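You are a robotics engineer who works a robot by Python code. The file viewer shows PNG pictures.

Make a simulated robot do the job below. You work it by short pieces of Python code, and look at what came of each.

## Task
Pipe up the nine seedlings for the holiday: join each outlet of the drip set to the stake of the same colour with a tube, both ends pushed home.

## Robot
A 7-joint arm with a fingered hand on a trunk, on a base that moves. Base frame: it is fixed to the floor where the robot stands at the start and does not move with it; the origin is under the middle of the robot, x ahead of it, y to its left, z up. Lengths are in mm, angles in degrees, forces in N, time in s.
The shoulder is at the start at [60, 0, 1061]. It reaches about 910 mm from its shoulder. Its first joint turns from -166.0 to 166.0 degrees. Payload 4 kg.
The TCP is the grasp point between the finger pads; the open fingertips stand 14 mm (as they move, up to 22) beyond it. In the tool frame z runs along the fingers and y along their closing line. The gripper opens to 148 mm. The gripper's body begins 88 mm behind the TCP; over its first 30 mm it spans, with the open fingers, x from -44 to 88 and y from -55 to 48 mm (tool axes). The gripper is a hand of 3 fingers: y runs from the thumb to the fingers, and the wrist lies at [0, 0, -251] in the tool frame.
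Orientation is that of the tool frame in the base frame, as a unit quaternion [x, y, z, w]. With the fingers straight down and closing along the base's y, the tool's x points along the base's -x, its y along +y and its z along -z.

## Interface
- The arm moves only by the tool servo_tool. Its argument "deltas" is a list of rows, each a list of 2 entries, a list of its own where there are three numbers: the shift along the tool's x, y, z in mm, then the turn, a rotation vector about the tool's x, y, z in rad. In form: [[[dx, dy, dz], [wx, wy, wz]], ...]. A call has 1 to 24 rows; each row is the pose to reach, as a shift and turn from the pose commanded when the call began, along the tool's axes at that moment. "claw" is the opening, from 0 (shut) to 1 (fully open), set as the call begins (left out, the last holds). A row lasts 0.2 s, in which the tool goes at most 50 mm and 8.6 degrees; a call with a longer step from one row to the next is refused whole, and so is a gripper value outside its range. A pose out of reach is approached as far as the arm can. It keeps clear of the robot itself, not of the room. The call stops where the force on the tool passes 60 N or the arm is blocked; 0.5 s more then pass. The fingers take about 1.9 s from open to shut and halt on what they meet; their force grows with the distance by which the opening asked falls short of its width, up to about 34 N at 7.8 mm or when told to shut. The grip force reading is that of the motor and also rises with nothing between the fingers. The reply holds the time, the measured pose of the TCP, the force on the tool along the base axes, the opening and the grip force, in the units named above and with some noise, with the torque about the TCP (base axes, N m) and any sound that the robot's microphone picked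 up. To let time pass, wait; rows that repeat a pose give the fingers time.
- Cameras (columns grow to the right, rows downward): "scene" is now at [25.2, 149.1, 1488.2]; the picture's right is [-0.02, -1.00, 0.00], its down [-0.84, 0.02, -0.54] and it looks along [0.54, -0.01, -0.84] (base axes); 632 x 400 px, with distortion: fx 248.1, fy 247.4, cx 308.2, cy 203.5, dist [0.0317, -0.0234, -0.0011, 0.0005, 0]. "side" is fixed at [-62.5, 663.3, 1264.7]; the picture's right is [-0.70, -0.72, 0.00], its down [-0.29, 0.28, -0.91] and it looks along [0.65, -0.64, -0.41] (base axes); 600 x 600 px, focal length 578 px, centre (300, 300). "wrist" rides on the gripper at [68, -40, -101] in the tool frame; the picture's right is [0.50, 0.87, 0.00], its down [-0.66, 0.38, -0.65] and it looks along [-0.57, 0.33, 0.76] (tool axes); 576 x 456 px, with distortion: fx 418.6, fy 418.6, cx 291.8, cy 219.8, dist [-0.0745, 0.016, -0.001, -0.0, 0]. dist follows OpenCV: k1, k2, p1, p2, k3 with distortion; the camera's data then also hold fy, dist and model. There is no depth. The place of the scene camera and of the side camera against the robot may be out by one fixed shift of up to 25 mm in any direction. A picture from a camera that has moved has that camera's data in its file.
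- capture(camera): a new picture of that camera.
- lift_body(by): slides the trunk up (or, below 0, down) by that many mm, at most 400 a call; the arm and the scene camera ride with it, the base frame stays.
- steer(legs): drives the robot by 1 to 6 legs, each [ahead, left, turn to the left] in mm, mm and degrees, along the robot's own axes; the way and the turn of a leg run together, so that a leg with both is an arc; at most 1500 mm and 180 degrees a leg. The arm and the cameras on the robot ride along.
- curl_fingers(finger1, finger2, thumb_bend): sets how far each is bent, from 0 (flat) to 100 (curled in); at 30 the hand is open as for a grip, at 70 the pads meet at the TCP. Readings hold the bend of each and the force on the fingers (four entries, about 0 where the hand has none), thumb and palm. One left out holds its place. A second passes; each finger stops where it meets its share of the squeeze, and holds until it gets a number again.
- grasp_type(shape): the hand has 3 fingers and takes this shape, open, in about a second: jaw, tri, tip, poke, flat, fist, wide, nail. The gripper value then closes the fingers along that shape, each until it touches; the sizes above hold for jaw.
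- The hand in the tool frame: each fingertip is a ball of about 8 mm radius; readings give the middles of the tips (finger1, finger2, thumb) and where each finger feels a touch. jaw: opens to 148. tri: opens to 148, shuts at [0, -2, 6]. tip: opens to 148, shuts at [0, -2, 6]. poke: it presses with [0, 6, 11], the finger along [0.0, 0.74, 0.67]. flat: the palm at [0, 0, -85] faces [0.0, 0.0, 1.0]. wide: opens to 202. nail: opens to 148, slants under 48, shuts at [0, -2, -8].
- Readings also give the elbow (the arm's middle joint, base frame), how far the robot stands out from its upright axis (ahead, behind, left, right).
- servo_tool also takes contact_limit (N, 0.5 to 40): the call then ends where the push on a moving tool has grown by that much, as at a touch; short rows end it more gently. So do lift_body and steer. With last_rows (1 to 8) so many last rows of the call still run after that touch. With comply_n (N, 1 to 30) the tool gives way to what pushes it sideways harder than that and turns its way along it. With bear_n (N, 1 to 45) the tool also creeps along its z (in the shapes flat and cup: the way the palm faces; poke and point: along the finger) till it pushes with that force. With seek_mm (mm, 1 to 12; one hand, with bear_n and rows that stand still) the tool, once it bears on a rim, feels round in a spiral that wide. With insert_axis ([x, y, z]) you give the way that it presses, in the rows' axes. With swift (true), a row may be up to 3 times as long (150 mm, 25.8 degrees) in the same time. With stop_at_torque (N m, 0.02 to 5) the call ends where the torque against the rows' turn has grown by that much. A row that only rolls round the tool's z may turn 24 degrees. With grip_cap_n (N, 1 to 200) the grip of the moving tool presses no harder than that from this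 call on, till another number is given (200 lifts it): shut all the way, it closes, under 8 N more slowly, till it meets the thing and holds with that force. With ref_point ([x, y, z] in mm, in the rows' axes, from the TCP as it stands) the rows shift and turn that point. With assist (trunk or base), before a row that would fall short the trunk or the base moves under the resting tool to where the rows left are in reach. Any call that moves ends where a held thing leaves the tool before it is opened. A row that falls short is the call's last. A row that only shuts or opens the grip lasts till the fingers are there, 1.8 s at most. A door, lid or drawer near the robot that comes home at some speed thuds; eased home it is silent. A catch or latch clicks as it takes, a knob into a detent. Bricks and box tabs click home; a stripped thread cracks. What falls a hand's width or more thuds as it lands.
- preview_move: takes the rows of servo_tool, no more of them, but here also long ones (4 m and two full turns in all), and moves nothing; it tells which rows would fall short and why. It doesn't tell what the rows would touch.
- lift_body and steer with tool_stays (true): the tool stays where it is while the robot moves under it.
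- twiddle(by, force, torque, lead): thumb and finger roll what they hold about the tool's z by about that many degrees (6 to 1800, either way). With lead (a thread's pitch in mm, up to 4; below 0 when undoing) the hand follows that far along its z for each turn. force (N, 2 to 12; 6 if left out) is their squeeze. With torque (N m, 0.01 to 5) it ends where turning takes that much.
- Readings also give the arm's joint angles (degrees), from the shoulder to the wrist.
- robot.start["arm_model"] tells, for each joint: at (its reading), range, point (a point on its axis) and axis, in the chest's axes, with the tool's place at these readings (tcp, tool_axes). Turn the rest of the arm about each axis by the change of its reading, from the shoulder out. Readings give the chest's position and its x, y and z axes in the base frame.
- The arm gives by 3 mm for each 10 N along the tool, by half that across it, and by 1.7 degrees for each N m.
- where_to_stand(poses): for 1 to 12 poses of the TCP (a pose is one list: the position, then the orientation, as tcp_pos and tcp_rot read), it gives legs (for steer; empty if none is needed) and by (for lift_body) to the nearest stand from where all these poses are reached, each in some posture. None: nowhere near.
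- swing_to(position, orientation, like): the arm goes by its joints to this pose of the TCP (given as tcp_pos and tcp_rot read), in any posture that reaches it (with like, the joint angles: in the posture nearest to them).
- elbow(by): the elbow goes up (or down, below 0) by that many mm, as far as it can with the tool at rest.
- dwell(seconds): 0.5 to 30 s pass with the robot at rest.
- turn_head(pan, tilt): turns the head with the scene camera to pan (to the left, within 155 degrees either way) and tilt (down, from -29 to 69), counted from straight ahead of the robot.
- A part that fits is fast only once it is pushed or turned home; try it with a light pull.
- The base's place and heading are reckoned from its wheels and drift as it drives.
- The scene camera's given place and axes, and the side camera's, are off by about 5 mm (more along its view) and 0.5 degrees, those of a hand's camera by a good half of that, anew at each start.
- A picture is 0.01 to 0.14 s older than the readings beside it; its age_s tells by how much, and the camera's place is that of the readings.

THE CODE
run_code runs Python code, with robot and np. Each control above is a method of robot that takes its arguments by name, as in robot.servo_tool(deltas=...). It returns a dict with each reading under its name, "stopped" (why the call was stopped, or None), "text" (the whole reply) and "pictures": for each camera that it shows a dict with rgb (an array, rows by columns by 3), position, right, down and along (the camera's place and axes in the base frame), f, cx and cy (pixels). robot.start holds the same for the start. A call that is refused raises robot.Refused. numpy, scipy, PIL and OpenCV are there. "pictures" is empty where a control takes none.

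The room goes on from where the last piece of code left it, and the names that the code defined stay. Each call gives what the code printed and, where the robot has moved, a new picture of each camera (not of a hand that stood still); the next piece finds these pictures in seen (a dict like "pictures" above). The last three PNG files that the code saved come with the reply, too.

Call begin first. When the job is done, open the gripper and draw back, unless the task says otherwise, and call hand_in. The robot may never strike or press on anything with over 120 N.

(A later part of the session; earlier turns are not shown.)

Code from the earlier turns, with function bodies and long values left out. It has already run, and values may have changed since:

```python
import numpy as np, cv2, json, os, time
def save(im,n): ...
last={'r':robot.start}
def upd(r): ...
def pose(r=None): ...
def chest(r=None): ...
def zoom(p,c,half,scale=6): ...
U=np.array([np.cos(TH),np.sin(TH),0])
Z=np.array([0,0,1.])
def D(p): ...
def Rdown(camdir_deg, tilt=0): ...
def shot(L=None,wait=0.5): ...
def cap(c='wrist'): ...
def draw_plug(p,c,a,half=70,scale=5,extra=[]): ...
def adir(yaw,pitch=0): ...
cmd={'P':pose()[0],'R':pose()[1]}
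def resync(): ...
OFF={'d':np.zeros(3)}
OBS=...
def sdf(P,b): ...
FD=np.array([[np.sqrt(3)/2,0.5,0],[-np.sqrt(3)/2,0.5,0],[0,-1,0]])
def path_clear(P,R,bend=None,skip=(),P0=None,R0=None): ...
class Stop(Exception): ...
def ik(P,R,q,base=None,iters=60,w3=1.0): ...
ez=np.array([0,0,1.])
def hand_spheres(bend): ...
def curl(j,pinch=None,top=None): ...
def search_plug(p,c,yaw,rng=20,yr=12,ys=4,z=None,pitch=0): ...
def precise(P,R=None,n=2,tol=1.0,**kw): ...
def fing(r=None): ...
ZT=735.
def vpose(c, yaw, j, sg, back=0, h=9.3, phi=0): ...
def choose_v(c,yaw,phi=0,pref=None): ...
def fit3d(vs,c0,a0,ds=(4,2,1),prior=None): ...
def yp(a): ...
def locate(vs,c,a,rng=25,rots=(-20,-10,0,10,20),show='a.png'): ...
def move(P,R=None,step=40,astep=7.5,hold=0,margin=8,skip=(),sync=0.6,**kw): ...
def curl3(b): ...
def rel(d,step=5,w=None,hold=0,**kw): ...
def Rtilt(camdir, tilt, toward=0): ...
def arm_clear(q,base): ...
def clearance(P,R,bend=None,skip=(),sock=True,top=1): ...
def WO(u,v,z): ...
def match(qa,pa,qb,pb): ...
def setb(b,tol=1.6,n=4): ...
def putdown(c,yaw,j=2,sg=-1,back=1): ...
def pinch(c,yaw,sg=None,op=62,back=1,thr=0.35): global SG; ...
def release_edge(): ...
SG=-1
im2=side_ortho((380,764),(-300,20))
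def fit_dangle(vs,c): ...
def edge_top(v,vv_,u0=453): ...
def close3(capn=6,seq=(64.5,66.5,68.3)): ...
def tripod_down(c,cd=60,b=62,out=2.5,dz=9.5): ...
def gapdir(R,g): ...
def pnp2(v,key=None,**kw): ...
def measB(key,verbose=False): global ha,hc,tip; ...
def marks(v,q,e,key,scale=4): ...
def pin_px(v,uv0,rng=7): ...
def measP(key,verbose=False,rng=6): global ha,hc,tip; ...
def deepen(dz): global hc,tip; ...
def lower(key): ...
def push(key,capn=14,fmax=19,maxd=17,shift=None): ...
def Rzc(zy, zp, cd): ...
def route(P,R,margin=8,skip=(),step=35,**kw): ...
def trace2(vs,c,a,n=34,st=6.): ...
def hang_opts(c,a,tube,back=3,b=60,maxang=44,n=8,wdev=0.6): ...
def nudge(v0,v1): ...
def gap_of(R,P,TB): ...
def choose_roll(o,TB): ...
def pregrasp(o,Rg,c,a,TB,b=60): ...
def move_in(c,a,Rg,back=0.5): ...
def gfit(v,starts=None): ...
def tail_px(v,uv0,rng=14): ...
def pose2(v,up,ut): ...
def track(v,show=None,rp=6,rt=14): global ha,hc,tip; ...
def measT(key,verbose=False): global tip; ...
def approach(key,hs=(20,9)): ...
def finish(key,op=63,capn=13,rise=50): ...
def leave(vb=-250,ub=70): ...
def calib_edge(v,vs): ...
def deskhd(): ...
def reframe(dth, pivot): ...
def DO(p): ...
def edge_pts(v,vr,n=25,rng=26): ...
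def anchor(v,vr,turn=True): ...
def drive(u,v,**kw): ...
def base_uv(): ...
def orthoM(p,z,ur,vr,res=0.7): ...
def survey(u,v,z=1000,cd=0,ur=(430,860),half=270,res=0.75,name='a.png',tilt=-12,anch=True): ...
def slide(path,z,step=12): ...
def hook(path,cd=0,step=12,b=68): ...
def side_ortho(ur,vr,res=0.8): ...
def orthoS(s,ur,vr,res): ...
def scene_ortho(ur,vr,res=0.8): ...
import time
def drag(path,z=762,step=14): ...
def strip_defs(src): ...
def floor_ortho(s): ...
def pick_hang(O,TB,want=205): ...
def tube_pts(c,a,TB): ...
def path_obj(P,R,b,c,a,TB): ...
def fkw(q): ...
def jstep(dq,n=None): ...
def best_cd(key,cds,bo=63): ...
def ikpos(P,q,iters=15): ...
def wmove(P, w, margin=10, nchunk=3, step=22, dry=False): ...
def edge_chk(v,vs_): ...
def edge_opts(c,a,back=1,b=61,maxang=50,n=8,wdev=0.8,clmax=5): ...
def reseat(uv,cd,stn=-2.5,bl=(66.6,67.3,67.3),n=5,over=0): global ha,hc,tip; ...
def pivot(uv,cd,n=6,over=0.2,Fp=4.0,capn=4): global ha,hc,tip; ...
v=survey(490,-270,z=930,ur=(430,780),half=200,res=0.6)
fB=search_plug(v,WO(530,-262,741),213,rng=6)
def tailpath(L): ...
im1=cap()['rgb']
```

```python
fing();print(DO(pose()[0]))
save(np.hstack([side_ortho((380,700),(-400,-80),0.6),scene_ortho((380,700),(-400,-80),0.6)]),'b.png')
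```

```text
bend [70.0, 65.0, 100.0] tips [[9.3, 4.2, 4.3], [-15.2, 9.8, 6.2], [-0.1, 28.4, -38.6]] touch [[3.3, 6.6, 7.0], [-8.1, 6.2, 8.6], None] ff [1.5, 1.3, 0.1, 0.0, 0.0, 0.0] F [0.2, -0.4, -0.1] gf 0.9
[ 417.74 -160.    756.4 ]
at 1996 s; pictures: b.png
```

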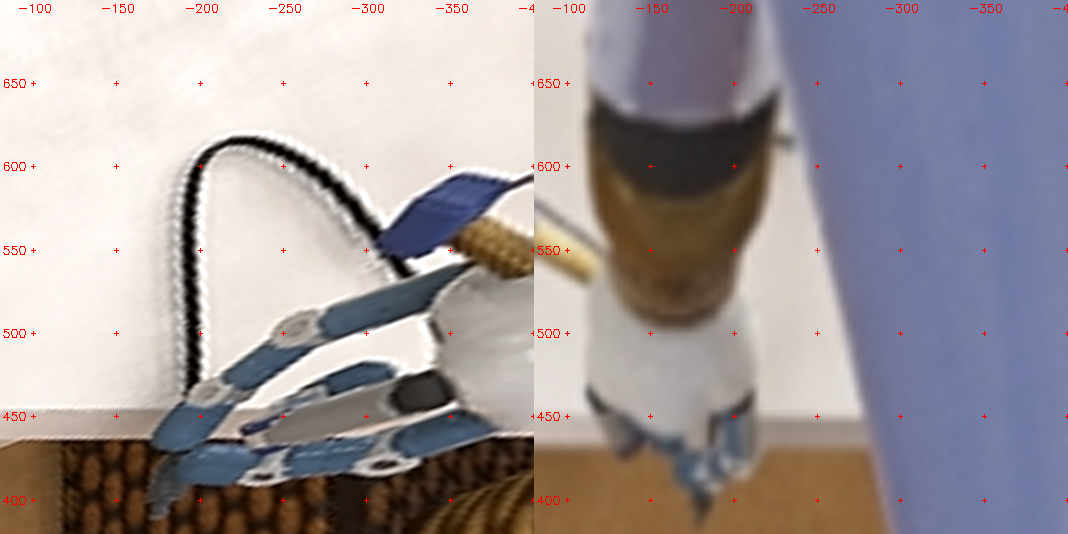

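```python
P,R=vpose(WO(413,-185,741),155,2,SG,1);P[2]=750;move(P,R,step=8,astep=6,skip=['desk'])
release_edge()
move(WO(425,-250,850),Rdown(0));va=shot()
save(orthoM(va,ZT+3,(380,680),(-420,-100),res=0.5),'a.png')
```

```text
setb off [52, 52, 52] [52.0, 52.0, 55.0]
at 2015 s; pictures: scene, wrist, side, a.png
```

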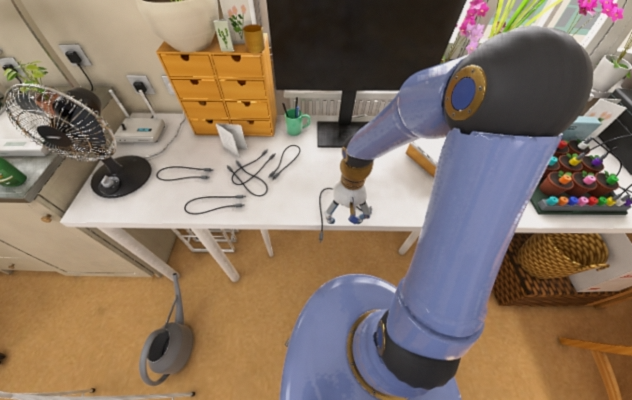

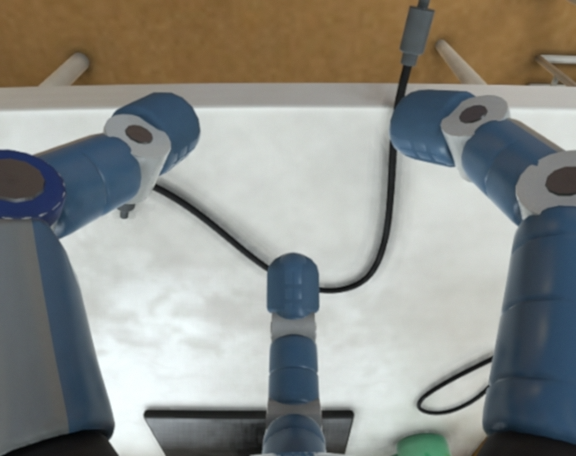

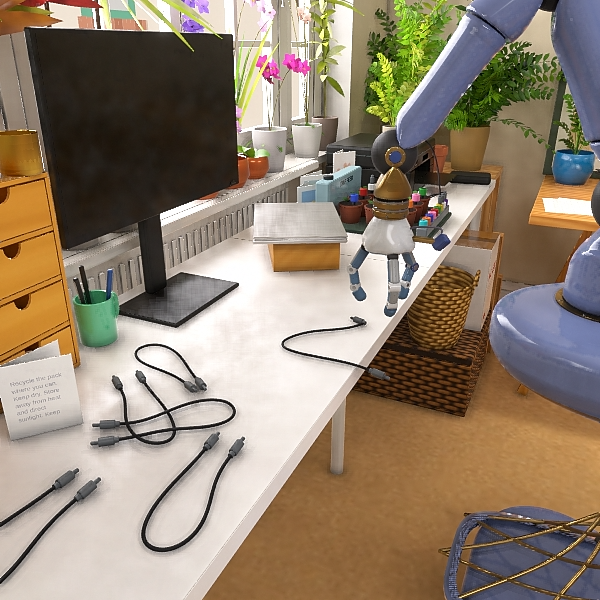

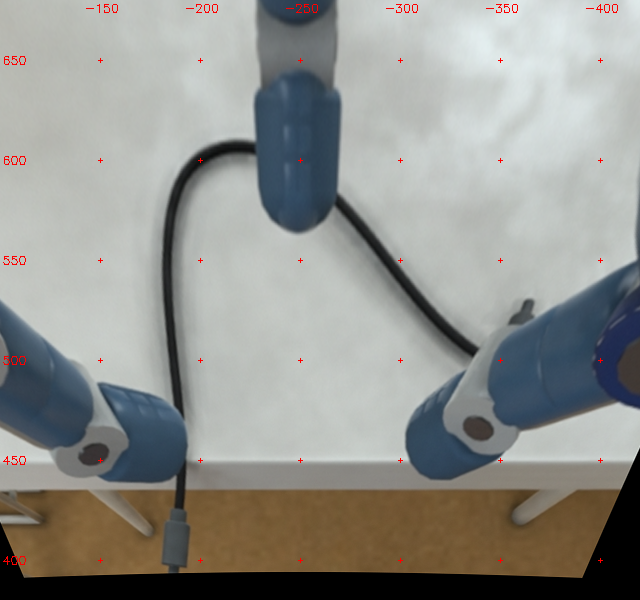

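```python
move(WO(470,-350,850),Rdown(0));v=shot()
fA=max([search_plug(v,WO(510,-357,741),y,rng=12) for y in(-30,-10)],key=lambda f:f[3]);print(DO(fA[0]),fA[1:])
def touch_pinch(c,yaw,sg,op=62,back=1,sq=75,thr=0.3):
    global SG
    SG=sg
    if last['r']['bend'][2]<95: setb([45,45,45]);setb([45,45,100])
    setb([op,op,100]);P,R=vpose(c,yaw,2,sg,back)
    if pose()[0][2]<P[2]+60: move(cmd['P']+Z*(P[2]+70-pose()[0][2]))
    move(P+Z*70,R);move(P+Z*35-R.apply(FD[2])*14,R,skip=['desk']);v=shot()
    f=search_plug(v,c,yaw,rng=14,yr=8);print('plug',DO(f[0]),np.round(f[1:],2));im=[draw_plug(v,f[0],adir(f[1]),70,3)]
    if f[3]<thr: save(im[0],'a.png');raise Stop('poor fit')
    c,yaw=f[0],f[1];P,R=vpose(c,yaw,2,sg,back);precise(P+Z*15,R,skip=['desk'])
    move(P-Z*6,R,step=1.5,contact_limit=2.5,skip=['desk']);dz=pose()[0][2]-P[2];print('touch dz',round(dz,1))
    if dz>3: raise Stop('early touch')
    curl(2,72);curl(2,sq);fing();return c,yaw,im[0]
c,yaw,im=touch_pinch(fA[0],fA[1],-1)
upd(robot.dwell(seconds=1));save(np.hstack([im,zoom(cap('side'),(370,365),35,6)]),'a.png')
```

```text
[ 506.61 -356.35  741.  ] (np.float64(-18.84462309900208), np.float64(0.0), np.float64(0.6731594800949097))
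plug [ 506.55 -355.52  741.  ] [-18.68   0.     0.58]
touch dz -0.4
  bend [65.0, 70.0, 100.0] tips [[14.6, 8.4, 5.7], [-9.1, 3.8, 3.2], [0.5, 27.4, -39.1]] touch [[9.0, 7.5, 6.9], [-3.4, 4.3, 5.8], None] ff [2.8, 2.8, 0.0, 0.0, 0.0, 0.1] F [0.0, -0.2, -0.3] gf 2.5
at 2038 s; pictures: scene, wrist, side, a.png
```

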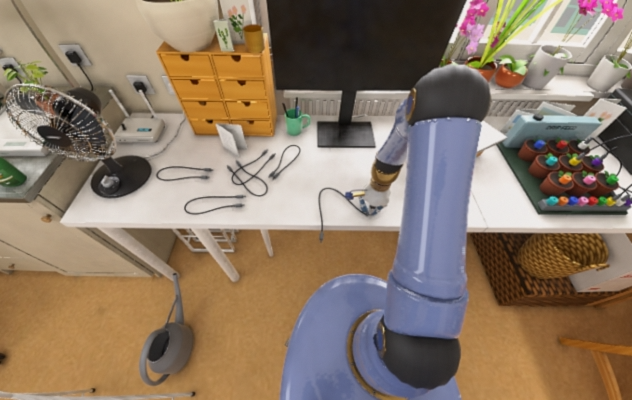

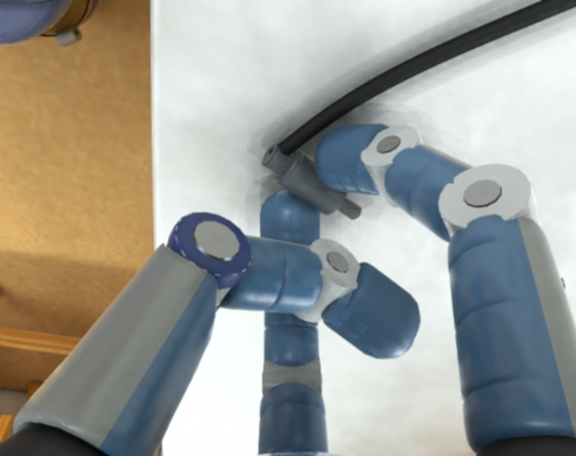

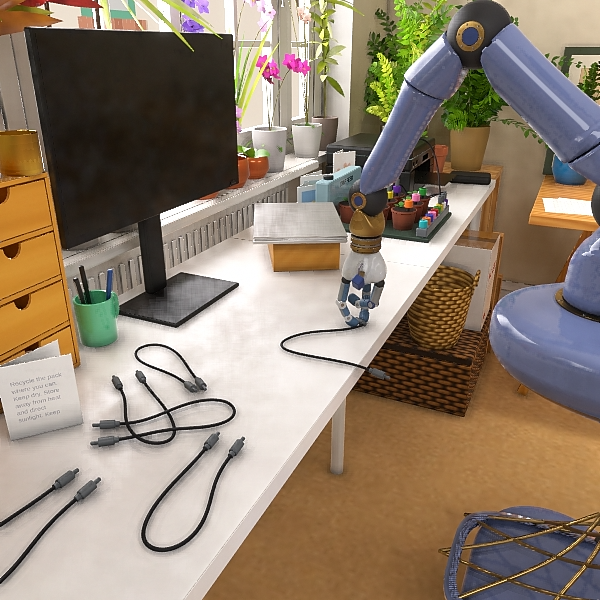

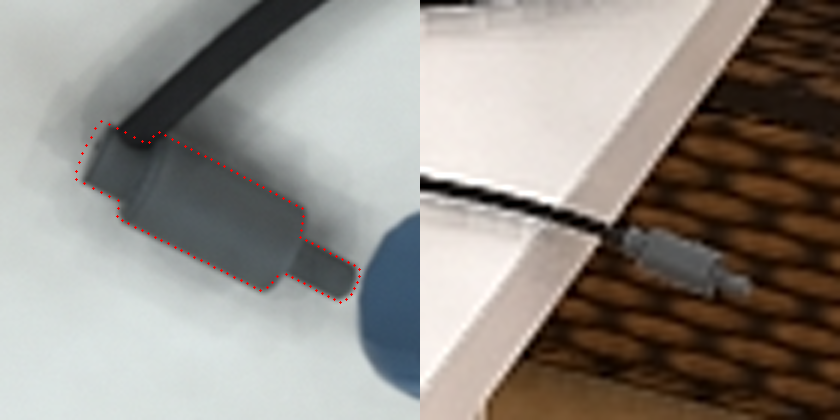

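```python
tl=DO(c-adir(yaw)*17.5);ims=[]
for y in (-19,-55,-90,-120):
    drag(tailpath([(tl[0]+(0 if y==-19 else 8),tl[1],y)]),z=757,step=14);ims.append(zoom(cap('side'),(370,370),30,5))
fing();print(last['r']['joint angles']);save(np.hstack(ims),'a.png')
```

```text
bend [65.0, 70.0, 100.0] tips [[14.6, 8.4, 5.7], [-9.1, 3.8, 3.2], [0.5, 27.4, -39.1]] touch [[9.0, 7.8, 7.4], [-3.4, 4.4, 6.4], None] ff [2.6, 2.7, 0.1, 0.0, 0.0, 0.1] F [-0.1, 0.3, 0.4] gf 2.5
[-14.6, 44.3, -27.0, 113.0, 37.2, 31.4, 81.8]
at 2043 s; pictures: scene, wrist, side, a.png
```

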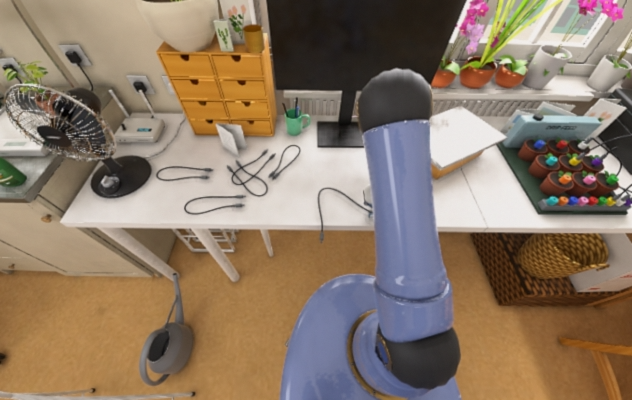

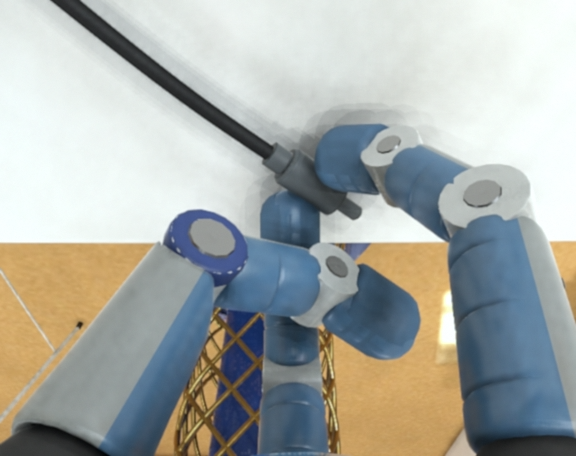

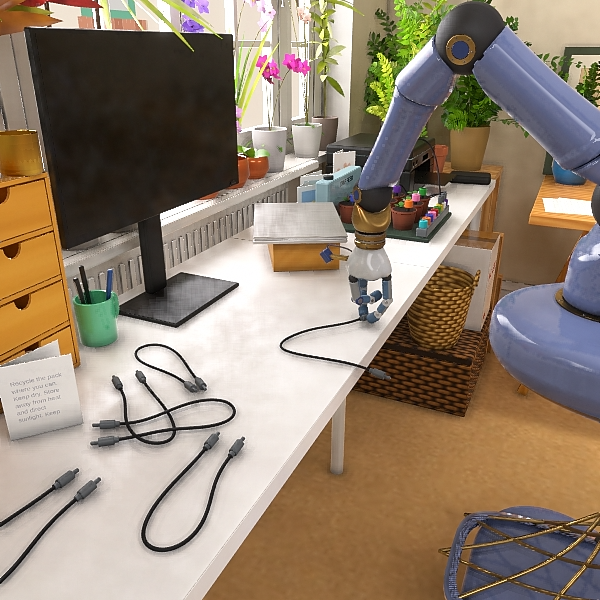

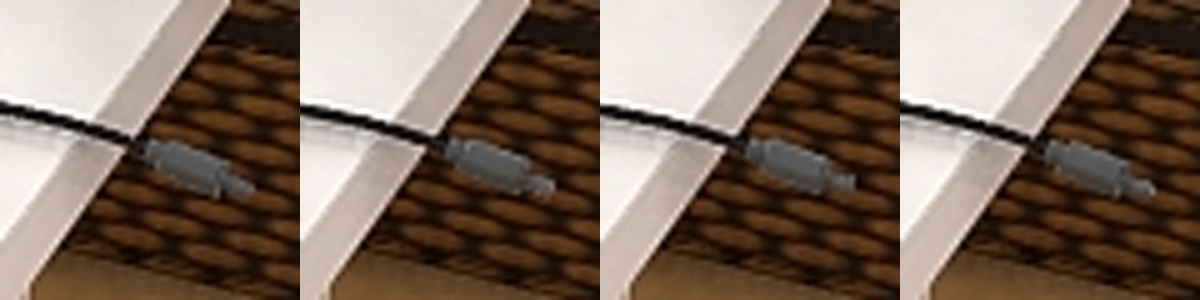

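```python
print(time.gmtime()[3:5])
drag(tailpath([(tl[0]+10,tl[1],-165)]),z=757,step=14);im1=cap()['rgb'];ims=[zoom(cap('side'),(370,370),30,5)]
drag(tailpath([(tl[0]+14,tl[1],-70)]),z=757,step=14);im2=cap()['rgb'];ims.append(zoom(cap('side'),(370,370),30,5))
fing();move(cmd['P']-Z*10,step=2,skip=['desk'],contact_limit=2);curl(2,62);rel(Z*50,step=12);ims.append(zoom(cap('side'),(370,370),30,5))
save(np.hstack([im1,im2]),'a.png');save(np.hstack(ims),'b.png')
```

```text
(5, 18)
  bend [65.0, 70.0, 100.0] tips [[14.1, 7.7, 5.3], [-8.1, 4.1, 3.6], [0.5, 27.4, -39.1]] touch [[8.5, 6.7, 7.6], [-3.4, 5.5, 7.1], None] ff [2.3, 2.0, 0.1, 0.0, 0.0, 0.0] F [0.2, -0.1, -0.8] gf 1.8
at 2055 s; pictures: scene, wrist, side, a.png, b.png
```

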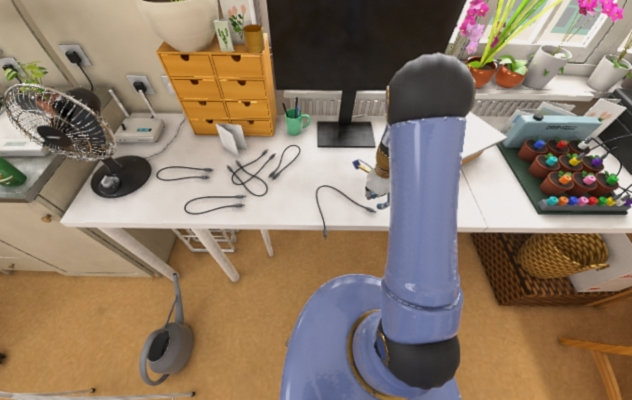

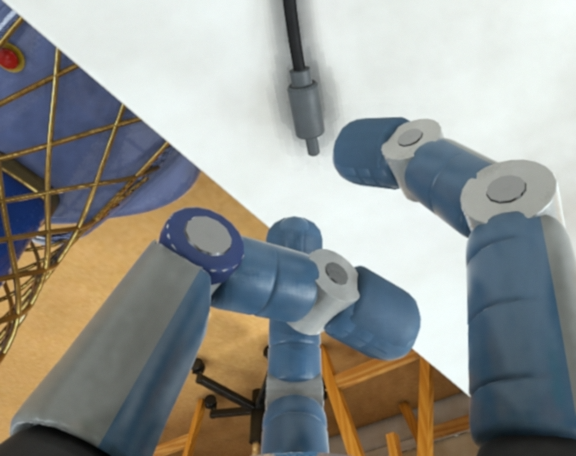

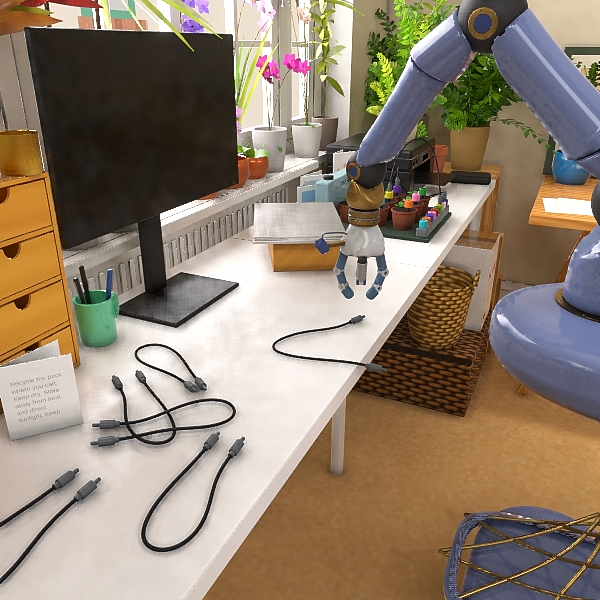

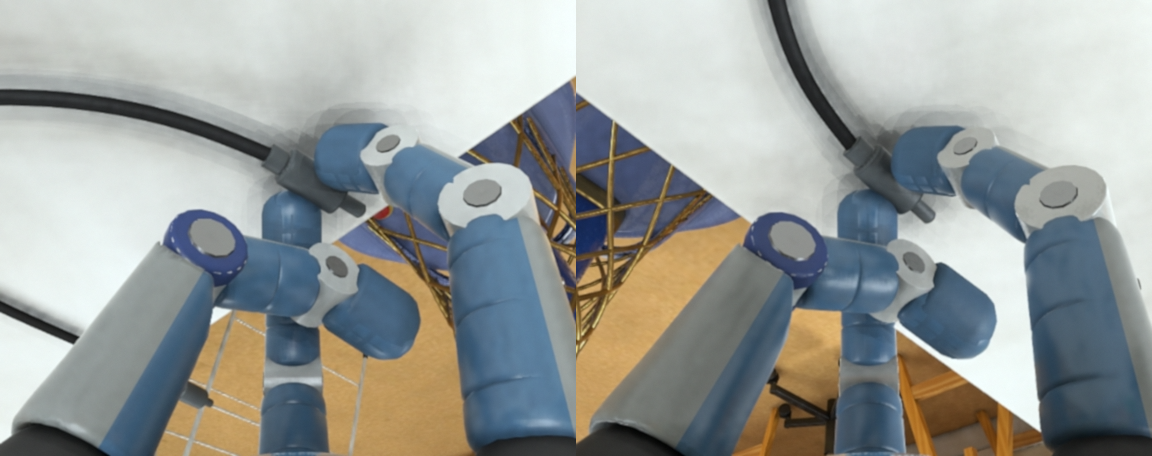

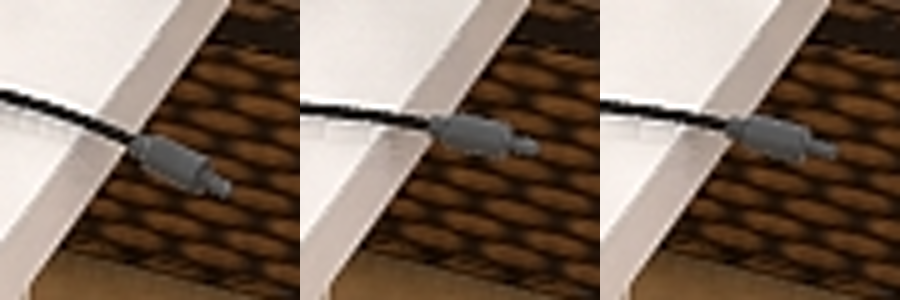

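```python
setb([45,45,100]);setb([52]*3)
move(WO(425,-205,795),Rdown(0));va=shot();move(WO(425,-205,790),Rdown(70));vb=shot()
c,a,s=locate([va,vb],WO(418,-205,735),adir(195,-8),rng=25);print(DO(c),yp(a))
E=edge_pts(va,(-300,-110));print(E[:,1].round(1))
for b in (62,63):
    O=edge_opts(c,a,b=b,back=1.5)
    for o in O[:3]: print(b,o[1:6],o[8],np.round(o[7].inv().apply(a),2))
```

```text
setb off [52, 52, 52] [52.0, 52.0, 56.0]
locate [0.68, 0.68] [array([-0.9, -1.6]), array([-1. ,  1.5])] -> [ 451.02 -184.37  735.56] [-176.9   -1. ] 0.68
[ 420.54 -198.38  735.56] [-176.9   -1. ]
[452.  451.8 452.  452.  452.  452.  466.6 452.2 452.2 452.  452. ]
62 (-2.7, 12.2, 50, 0, -51) 0 [0.66 0.38 0.64]
62 (-3.4, 10.7, 48, 12, -48) -8 [0.59 0.46 0.67]
62 (-4.0, 12.4, 47, 0, -48) 0 [0.63 0.36 0.68]
63 (-2.1, 10.8, 50, 0, -51) 0 [0.66 0.38 0.64]
63 (-2.9, 9.2, 48, 12, -48) -8 [0.59 0.46 0.67]
63 (-3.4, 11.0, 47, 0, -48) 0 [0.63 0.36 0.68]
at 2071 s; pictures: scene, wrist, side, a.png
```

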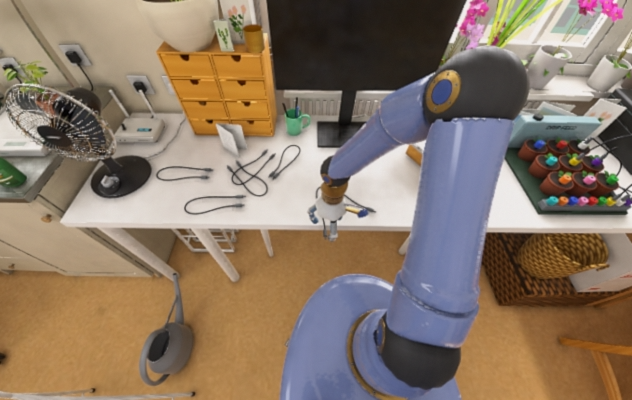

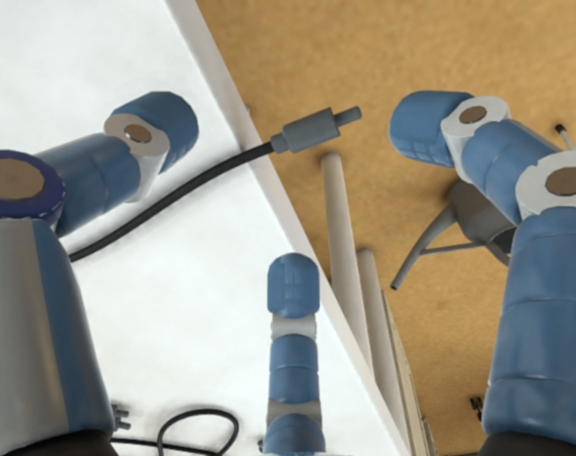

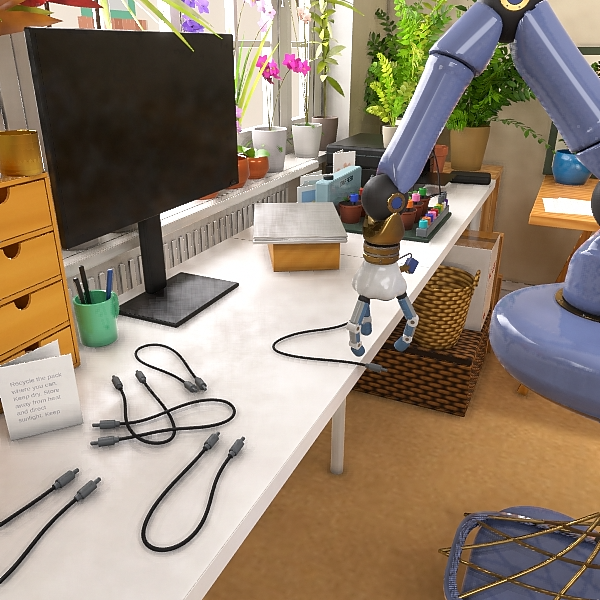

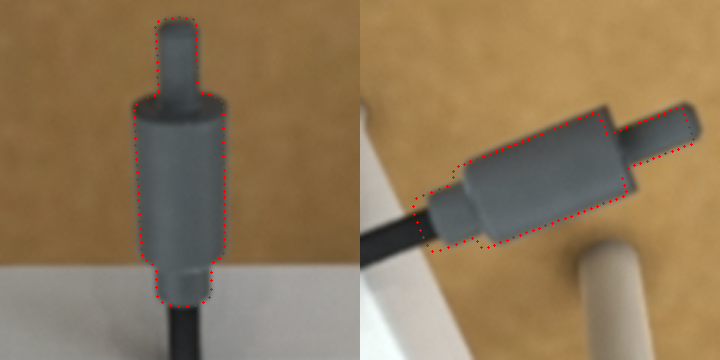

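```python
OFF['d']=OFF['d']+U*1.0
yw=yp(a)[0]%360;SG=1
setb([45,45,45]);setb([45,45,100]);setb([62,62,100])
P,R=vpose(c,yw,2,SG,1,h=c[2]-ZT+2.8);print(clearance(P,R))
move(P+Z*40,R,skip=['desk']);precise(P,R,step=6,contact_limit=3,skip=['desk'])
curl(2,70);curl(2,75);fing()
rel(Z*14,step=7);drag(tailpath([(490,-195,yw)]),z=758,step=14)
r=move(cmd['P']-Z*14,step=1.5,contact_limit=1.5,skip=['desk']);z0=pose()[0][2];print('down',z0);fing();ims=[cap()['rgb']]
zc=cmd['P'][2]+0.3
drag(tailpath([(490,-195,yw-35),(490,-195,yw-70)]),z=zc,step=6);ims.append(cap()['rgb']);fing()
save(np.hstack(ims),'a.png')
```

```text
(17.8, 'desk', 'f1_2')
  bend [67.0, 67.0, 100.0] tips [[12.2, 6.1, 6.0], [-13.1, 5.8, 6.4], [-0.2, 28.3, -39.1]] touch [[6.3, 5.5, 6.7], [-6.1, 6.3, 8.2], None] ff [2.2, 2.3, 0.0, 0.0, 0.0, 0.0] F [-0.6, 0.3, -0.3] gf 2.2
down 749.8
  bend [67.0, 67.0, 100.0] tips [[12.7, 5.5, 6.2], [-11.8, 6.0, 5.8], [0.0, 26.6, -40.9]] touch [[7.3, 6.3, 7.0], [-5.7, 5.3, 8.4], None] ff [2.3, 2.3, 0.1, 0.0, 0.1, 0.1] F [0.2, -0.3, 0.6] gf 2.5
  bend [67.0, 67.0, 100.0] tips [[12.7, 5.5, 6.2], [-12.5, 7.5, 6.0], [-0.2, 25.4, -41.1]] touch [[6.8, 5.9, 7.4], [-6.1, 6.4, 7.2], None] ff [2.3, 2.4, 0.1, 0.1, 0.0, 0.0] F [-0.2, -0.5, -0.3] gf 3.1
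at 2100 s; pictures: scene, wrist, side, a.png
```

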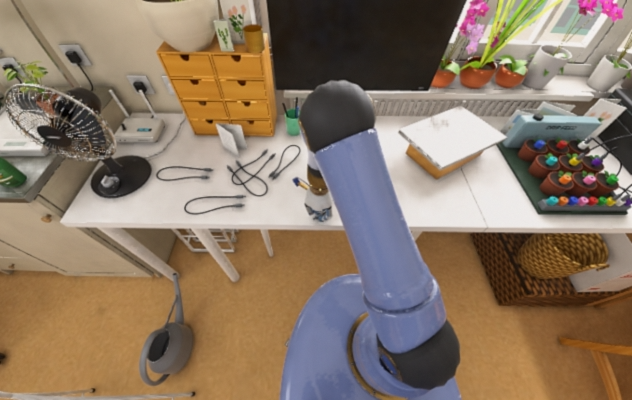

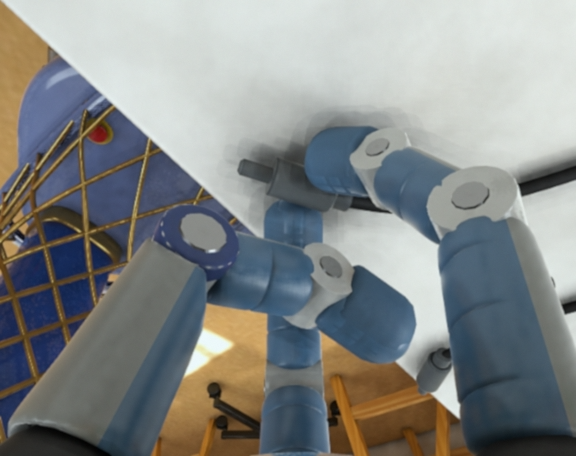

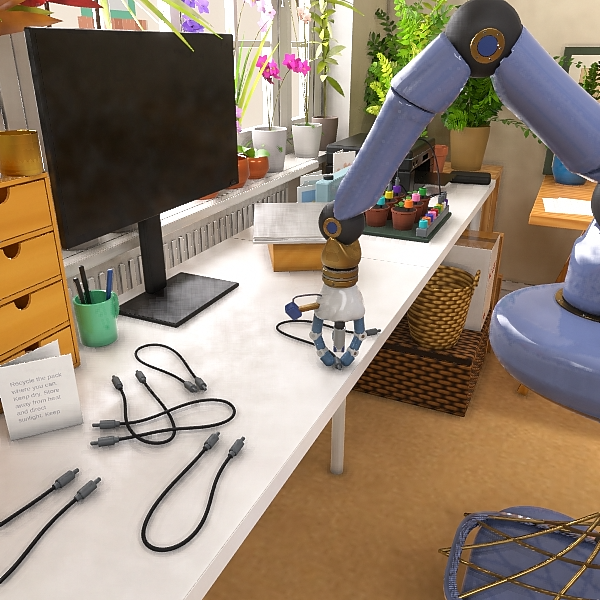

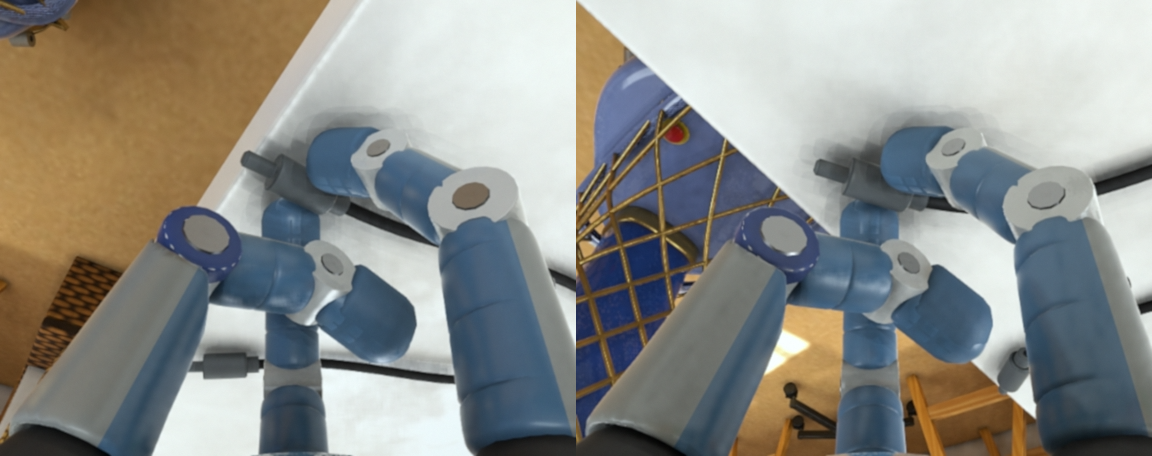

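```python
drag(tailpath([(520,-215,170),(550,-290,235),(550,-320,265)]),z=756,step=22);im1=side_ortho((380,720),(-480,-80),0.8)
drag(tailpath([(485,-290,230),(423,-255,195)]),z=756,step=18);fing();print(last['r']['joint angles'])
save(np.hstack([im1,side_ortho((380,720),(-480,-80),0.8),scene_ortho((380,720),(-480,-80),0.8)]),'b.png')
```

```text
bend [67.0, 67.0, 100.0] tips [[12.7, 5.5, 6.2], [-12.1, 5.6, 5.9], [-0.2, 25.4, -41.1]] touch [[6.8, 5.3, 7.7], [-6.2, 6.1, 7.5], None] ff [1.7, 1.7, 0.1, 0.0, 0.1, 0.0] F [0.4, 0.9, 1.1] gf 1.7
[-6.8, 33.3, 0.5, 132.2, -0.8, 14.9, -6.7]
at 2114 s; pictures: scene, wrist, side, b.png
```

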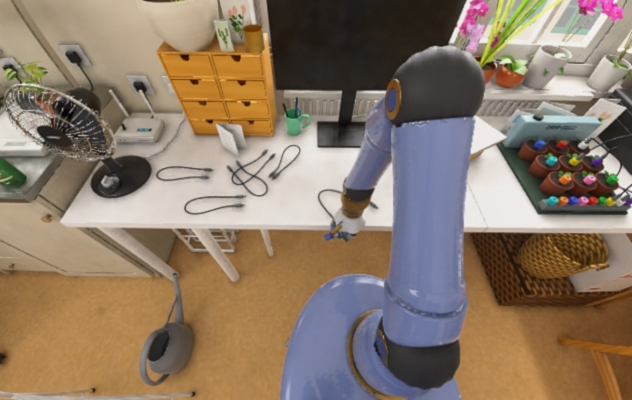

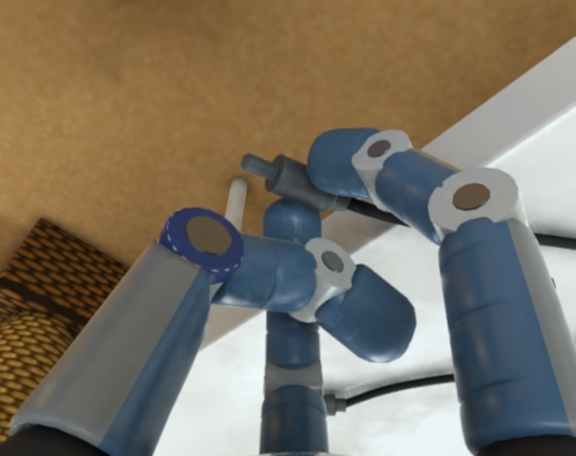

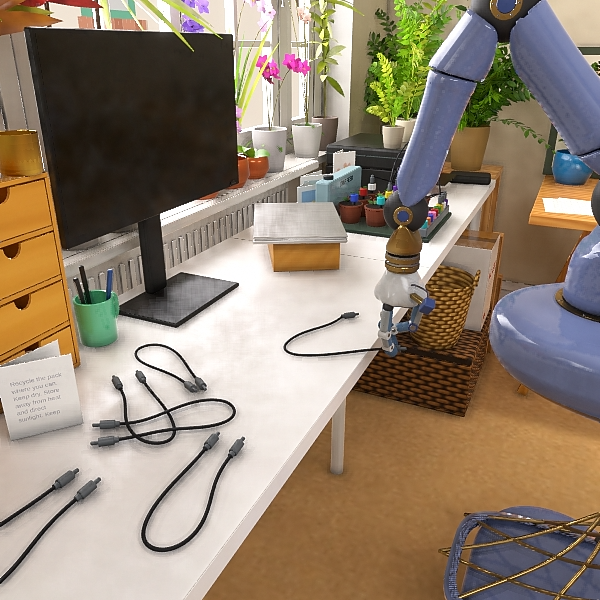

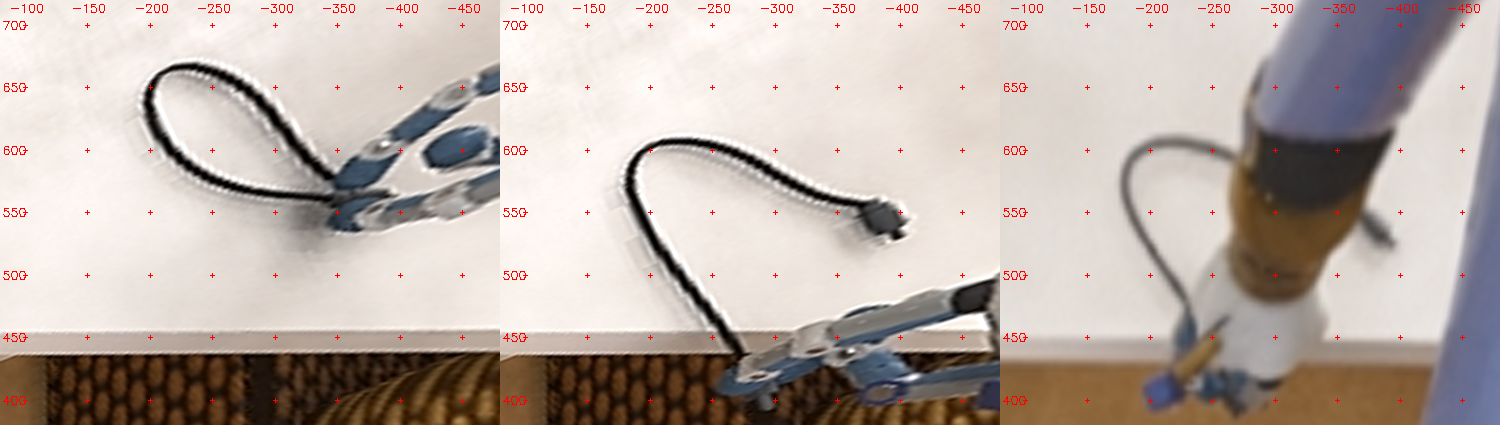

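```python
u_,v_,y_=tailpath([(423,-238,192)])[0]
P,R=vpose(WO(u_,v_,741),y_,2,SG,1);P[2]=748;move(P,R,step=8,astep=6,skip=['desk'])
release_edge()
move(WO(415,-250,795),Rdown(0));va=shot();move(WO(415,-250,790),Rdown(70));vb=shot()
c,a,s=locate([va,vb],WO(406,-250,730),adir(200,-15),rng=25);print(DO(c),yp(a))
E=edge_pts(va,(-350,-150));print(E[:,1].round(1))
for b in (62,63):
    O=edge_opts(c,a,b=b,back=1.5,clmax=7)
    for o in O[:3]: print(b,o[1:6],o[8],np.round(o[7].inv().apply(a),2))
```

```text
locate [0.85, 0.93] [array([-0.1, -0.1]), array([-0.1,  0.1])] -> [ 437.1  -235.44  729.28] [-157.5  -10.1] 0.79
[ 405.62 -249.45  729.28] [-157.5  -10.1]
[450.6 449.2 449.2 449.2 449.2 449.2 449.2 449.2 462.8 475.6]
62 (6.8, 12.3, 49, 18, -57) -24 [0.65 0.38 0.66]
62 (6.9, 8.9, 50, 0, -60) -16 [0.74 0.19 0.64]
62 (5.5, 12.3, 46, 18, -54) -24 [0.62 0.37 0.69]
63 (7.2, 10.8, 49, 18, -57) -24 [0.65 0.38 0.66]
63 (7.2, 7.5, 50, 0, -60) -16 [0.74 0.19 0.64]
63 (5.9, 10.8, 46, 18, -54) -24 [0.62 0.37 0.69]
at 2142 s; pictures: scene, wrist, side, a.png
```

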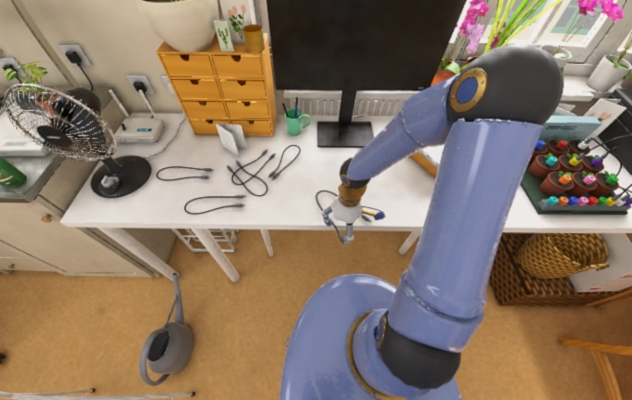

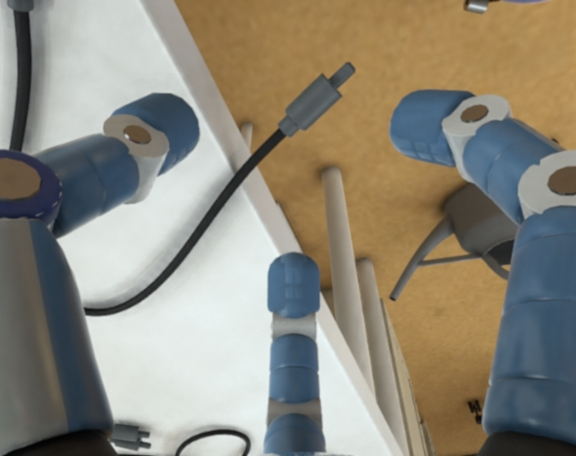

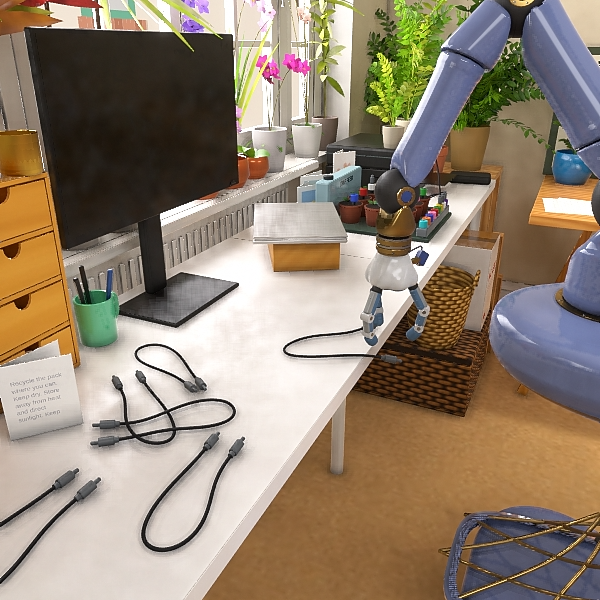

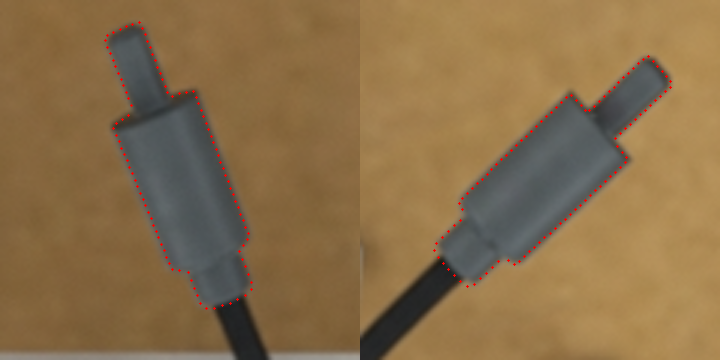

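```python
OFF['d']=OFF['d']+U*(-1.8)
def edge_opts(c,a,back=2.5,b=62.5,clmin=6.5,n=5):
    out=[];S,N=hand_spheres([b]*3);X=c-a*back
    tube=np.array([c-a*s for s in np.arange(18,60,5.)]);tube[:,2]=np.minimum(tube[:,2],ZT+5)
    ya,pa_=yp(a)
    for dy in range(-36,37,6):
        for pit in range(-36,-72,-2):
            z=adir(ya+dy,pit);dev=np.degrees(np.arccos(z@a))
            if dev>54: continue
            for ro in range(-40,41,5):
                R=Rtilt(ya+dy-120+ro,90+pit,ya+dy);al=R.inv().apply(a);daz=abs(np.degrees(np.arctan2(al[1],al[0]))-30)
                if daz>10: continue
                P=X-R.apply(6*ez);Xs=P+R.apply(S[:,:3]);cl=(sdf(D(Xs-OFF['d']),OBS['desk'])-S[:,3]).min()
                out.append((min(cl,clmin)*4-dev-0.15*daz,round(float(cl),1),round(dev),round(daz),dy,pit,P,R,ro))
    out.sort(key=lambda t:-t[0]);return out[:n]
O=edge_opts(c,a)
for o in O: print(o[1:6],o[8])
o=O[0];Rg=o[7];q,e=ik(o[6],Rg,last['r']['joint angles']);print(q,e,arm_clear(q,chest()))
Pp=o[6]-Rg.apply(ez)*25+Z*15
route(Pp+Z*25,Rg,step=20);setb([62]*3);precise(Pp,Rg,step=10,margin=4);vc=shot()
c3,a3,s=fit3d([va,vb,vc],c,a,ds=(2,1));print(D(c3-c),yp(a3),s,last['r']['joint angles'])
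save(draw_plug(vc,c3,a3,90,3),'a.png')
```

```text
(6.2, 47, 7, 30, -50) -35
(6.7, 48, 6, 30, -52) -35
(6.4, 50, 2, 24, -56) -30
(5.7, 46, 9, 30, -48) -35
(7.2, 50, 5, 30, -54) -35
[-19.64  57.31   4.61  97.3  -24.6   64.43 -95.5 ] 2.652893107468874e-13 ((139, 'desk'), 202)
[-0.01 -0.02 -0.01] [-157.4   -9.9] 0.5738407373428345 [-7.8, 56.5, 22.2, 95.5, -35.6, 74.8, -87.0]
at 2152 s; pictures: scene, wrist, side, a.png
```

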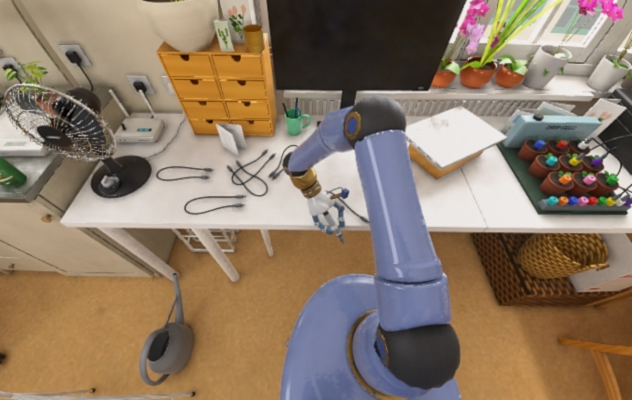

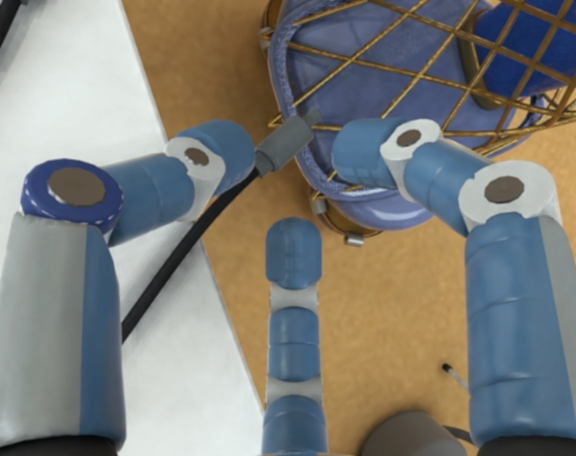

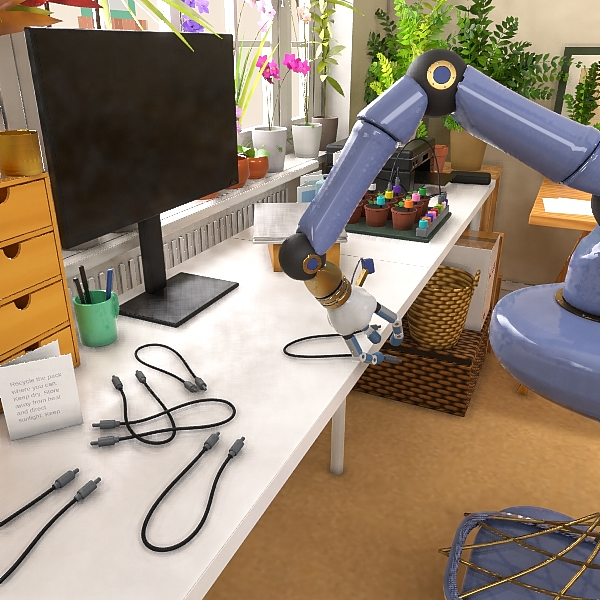

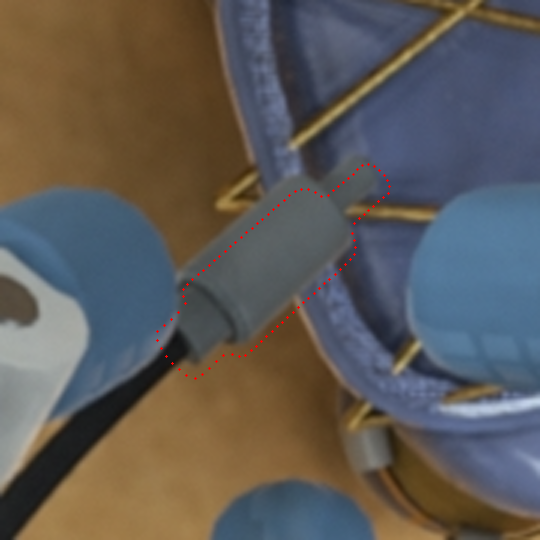

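```python
pr=lambda cc,aa:0.004*(np.degrees(np.arccos(min(1,aa@a3)))/3)**2+0.002*(np.linalg.norm(cc-c3)/2.5)**2
c4,a4,s=fit3d([vc],c3,a3,ds=(3,2,1),prior=pr);print(Rg.inv().apply(c4-c3),s)
TBe=np.array([c4-a4*s for s in np.arange(18,70,4.)]);TBe[:,2]=np.minimum(TBe[:,2],ZT+5)
Pg=c4-a4*2.5-Rg.apply(6*ez);print(path_obj(Pg,Rg,62,c4,a4,TBe),path_clear(Pg,Rg))
v,c5,a5=move_in(c4,a4,Rg,back=2.5)
def rel_plug(c,a):
    P,R=pose();ct=R.inv().apply(c-P);at=R.inv().apply(a);x=ct+at*(6-ct[2])/at[2];print('axis crosses tip plane at',x[:2].round(1),'station',round(float((x-ct)@at),1),'axis',at.round(2))
v=shot();c5,a5,s=fit3d([v],c5,a5,ds=(2,1),prior=lambda cc,aa:0.004*(np.degrees(np.arccos(min(1,aa@a3)))/3)**2+0.004*(np.linalg.norm(cc-c5)/2.5)**2);rel_plug(c5,a5);print(s,last['r'].get('mean force'))
save(draw_plug(v,c5,a5,70,4),'a.png')
```

```text
[ 0.95 -1.49  1.01] 0.4402574739764524
3.4 (5.9, 'desk', 'f2_1')
off [ 3.04 -0.91 -0.65] axis [0.49 0.43 0.76] 0.49 None
off [-0.48  0.45 -2.32] axis [0.49 0.44 0.75] 0.51 None
axis crosses tip plane at [-1.9 -1.4] station -4.4 axis [0.5  0.42 0.76]
0.4941551261118707 [0.59, 0.01, -0.16]
at 2159 s; pictures: scene, wrist, side, a.png
```

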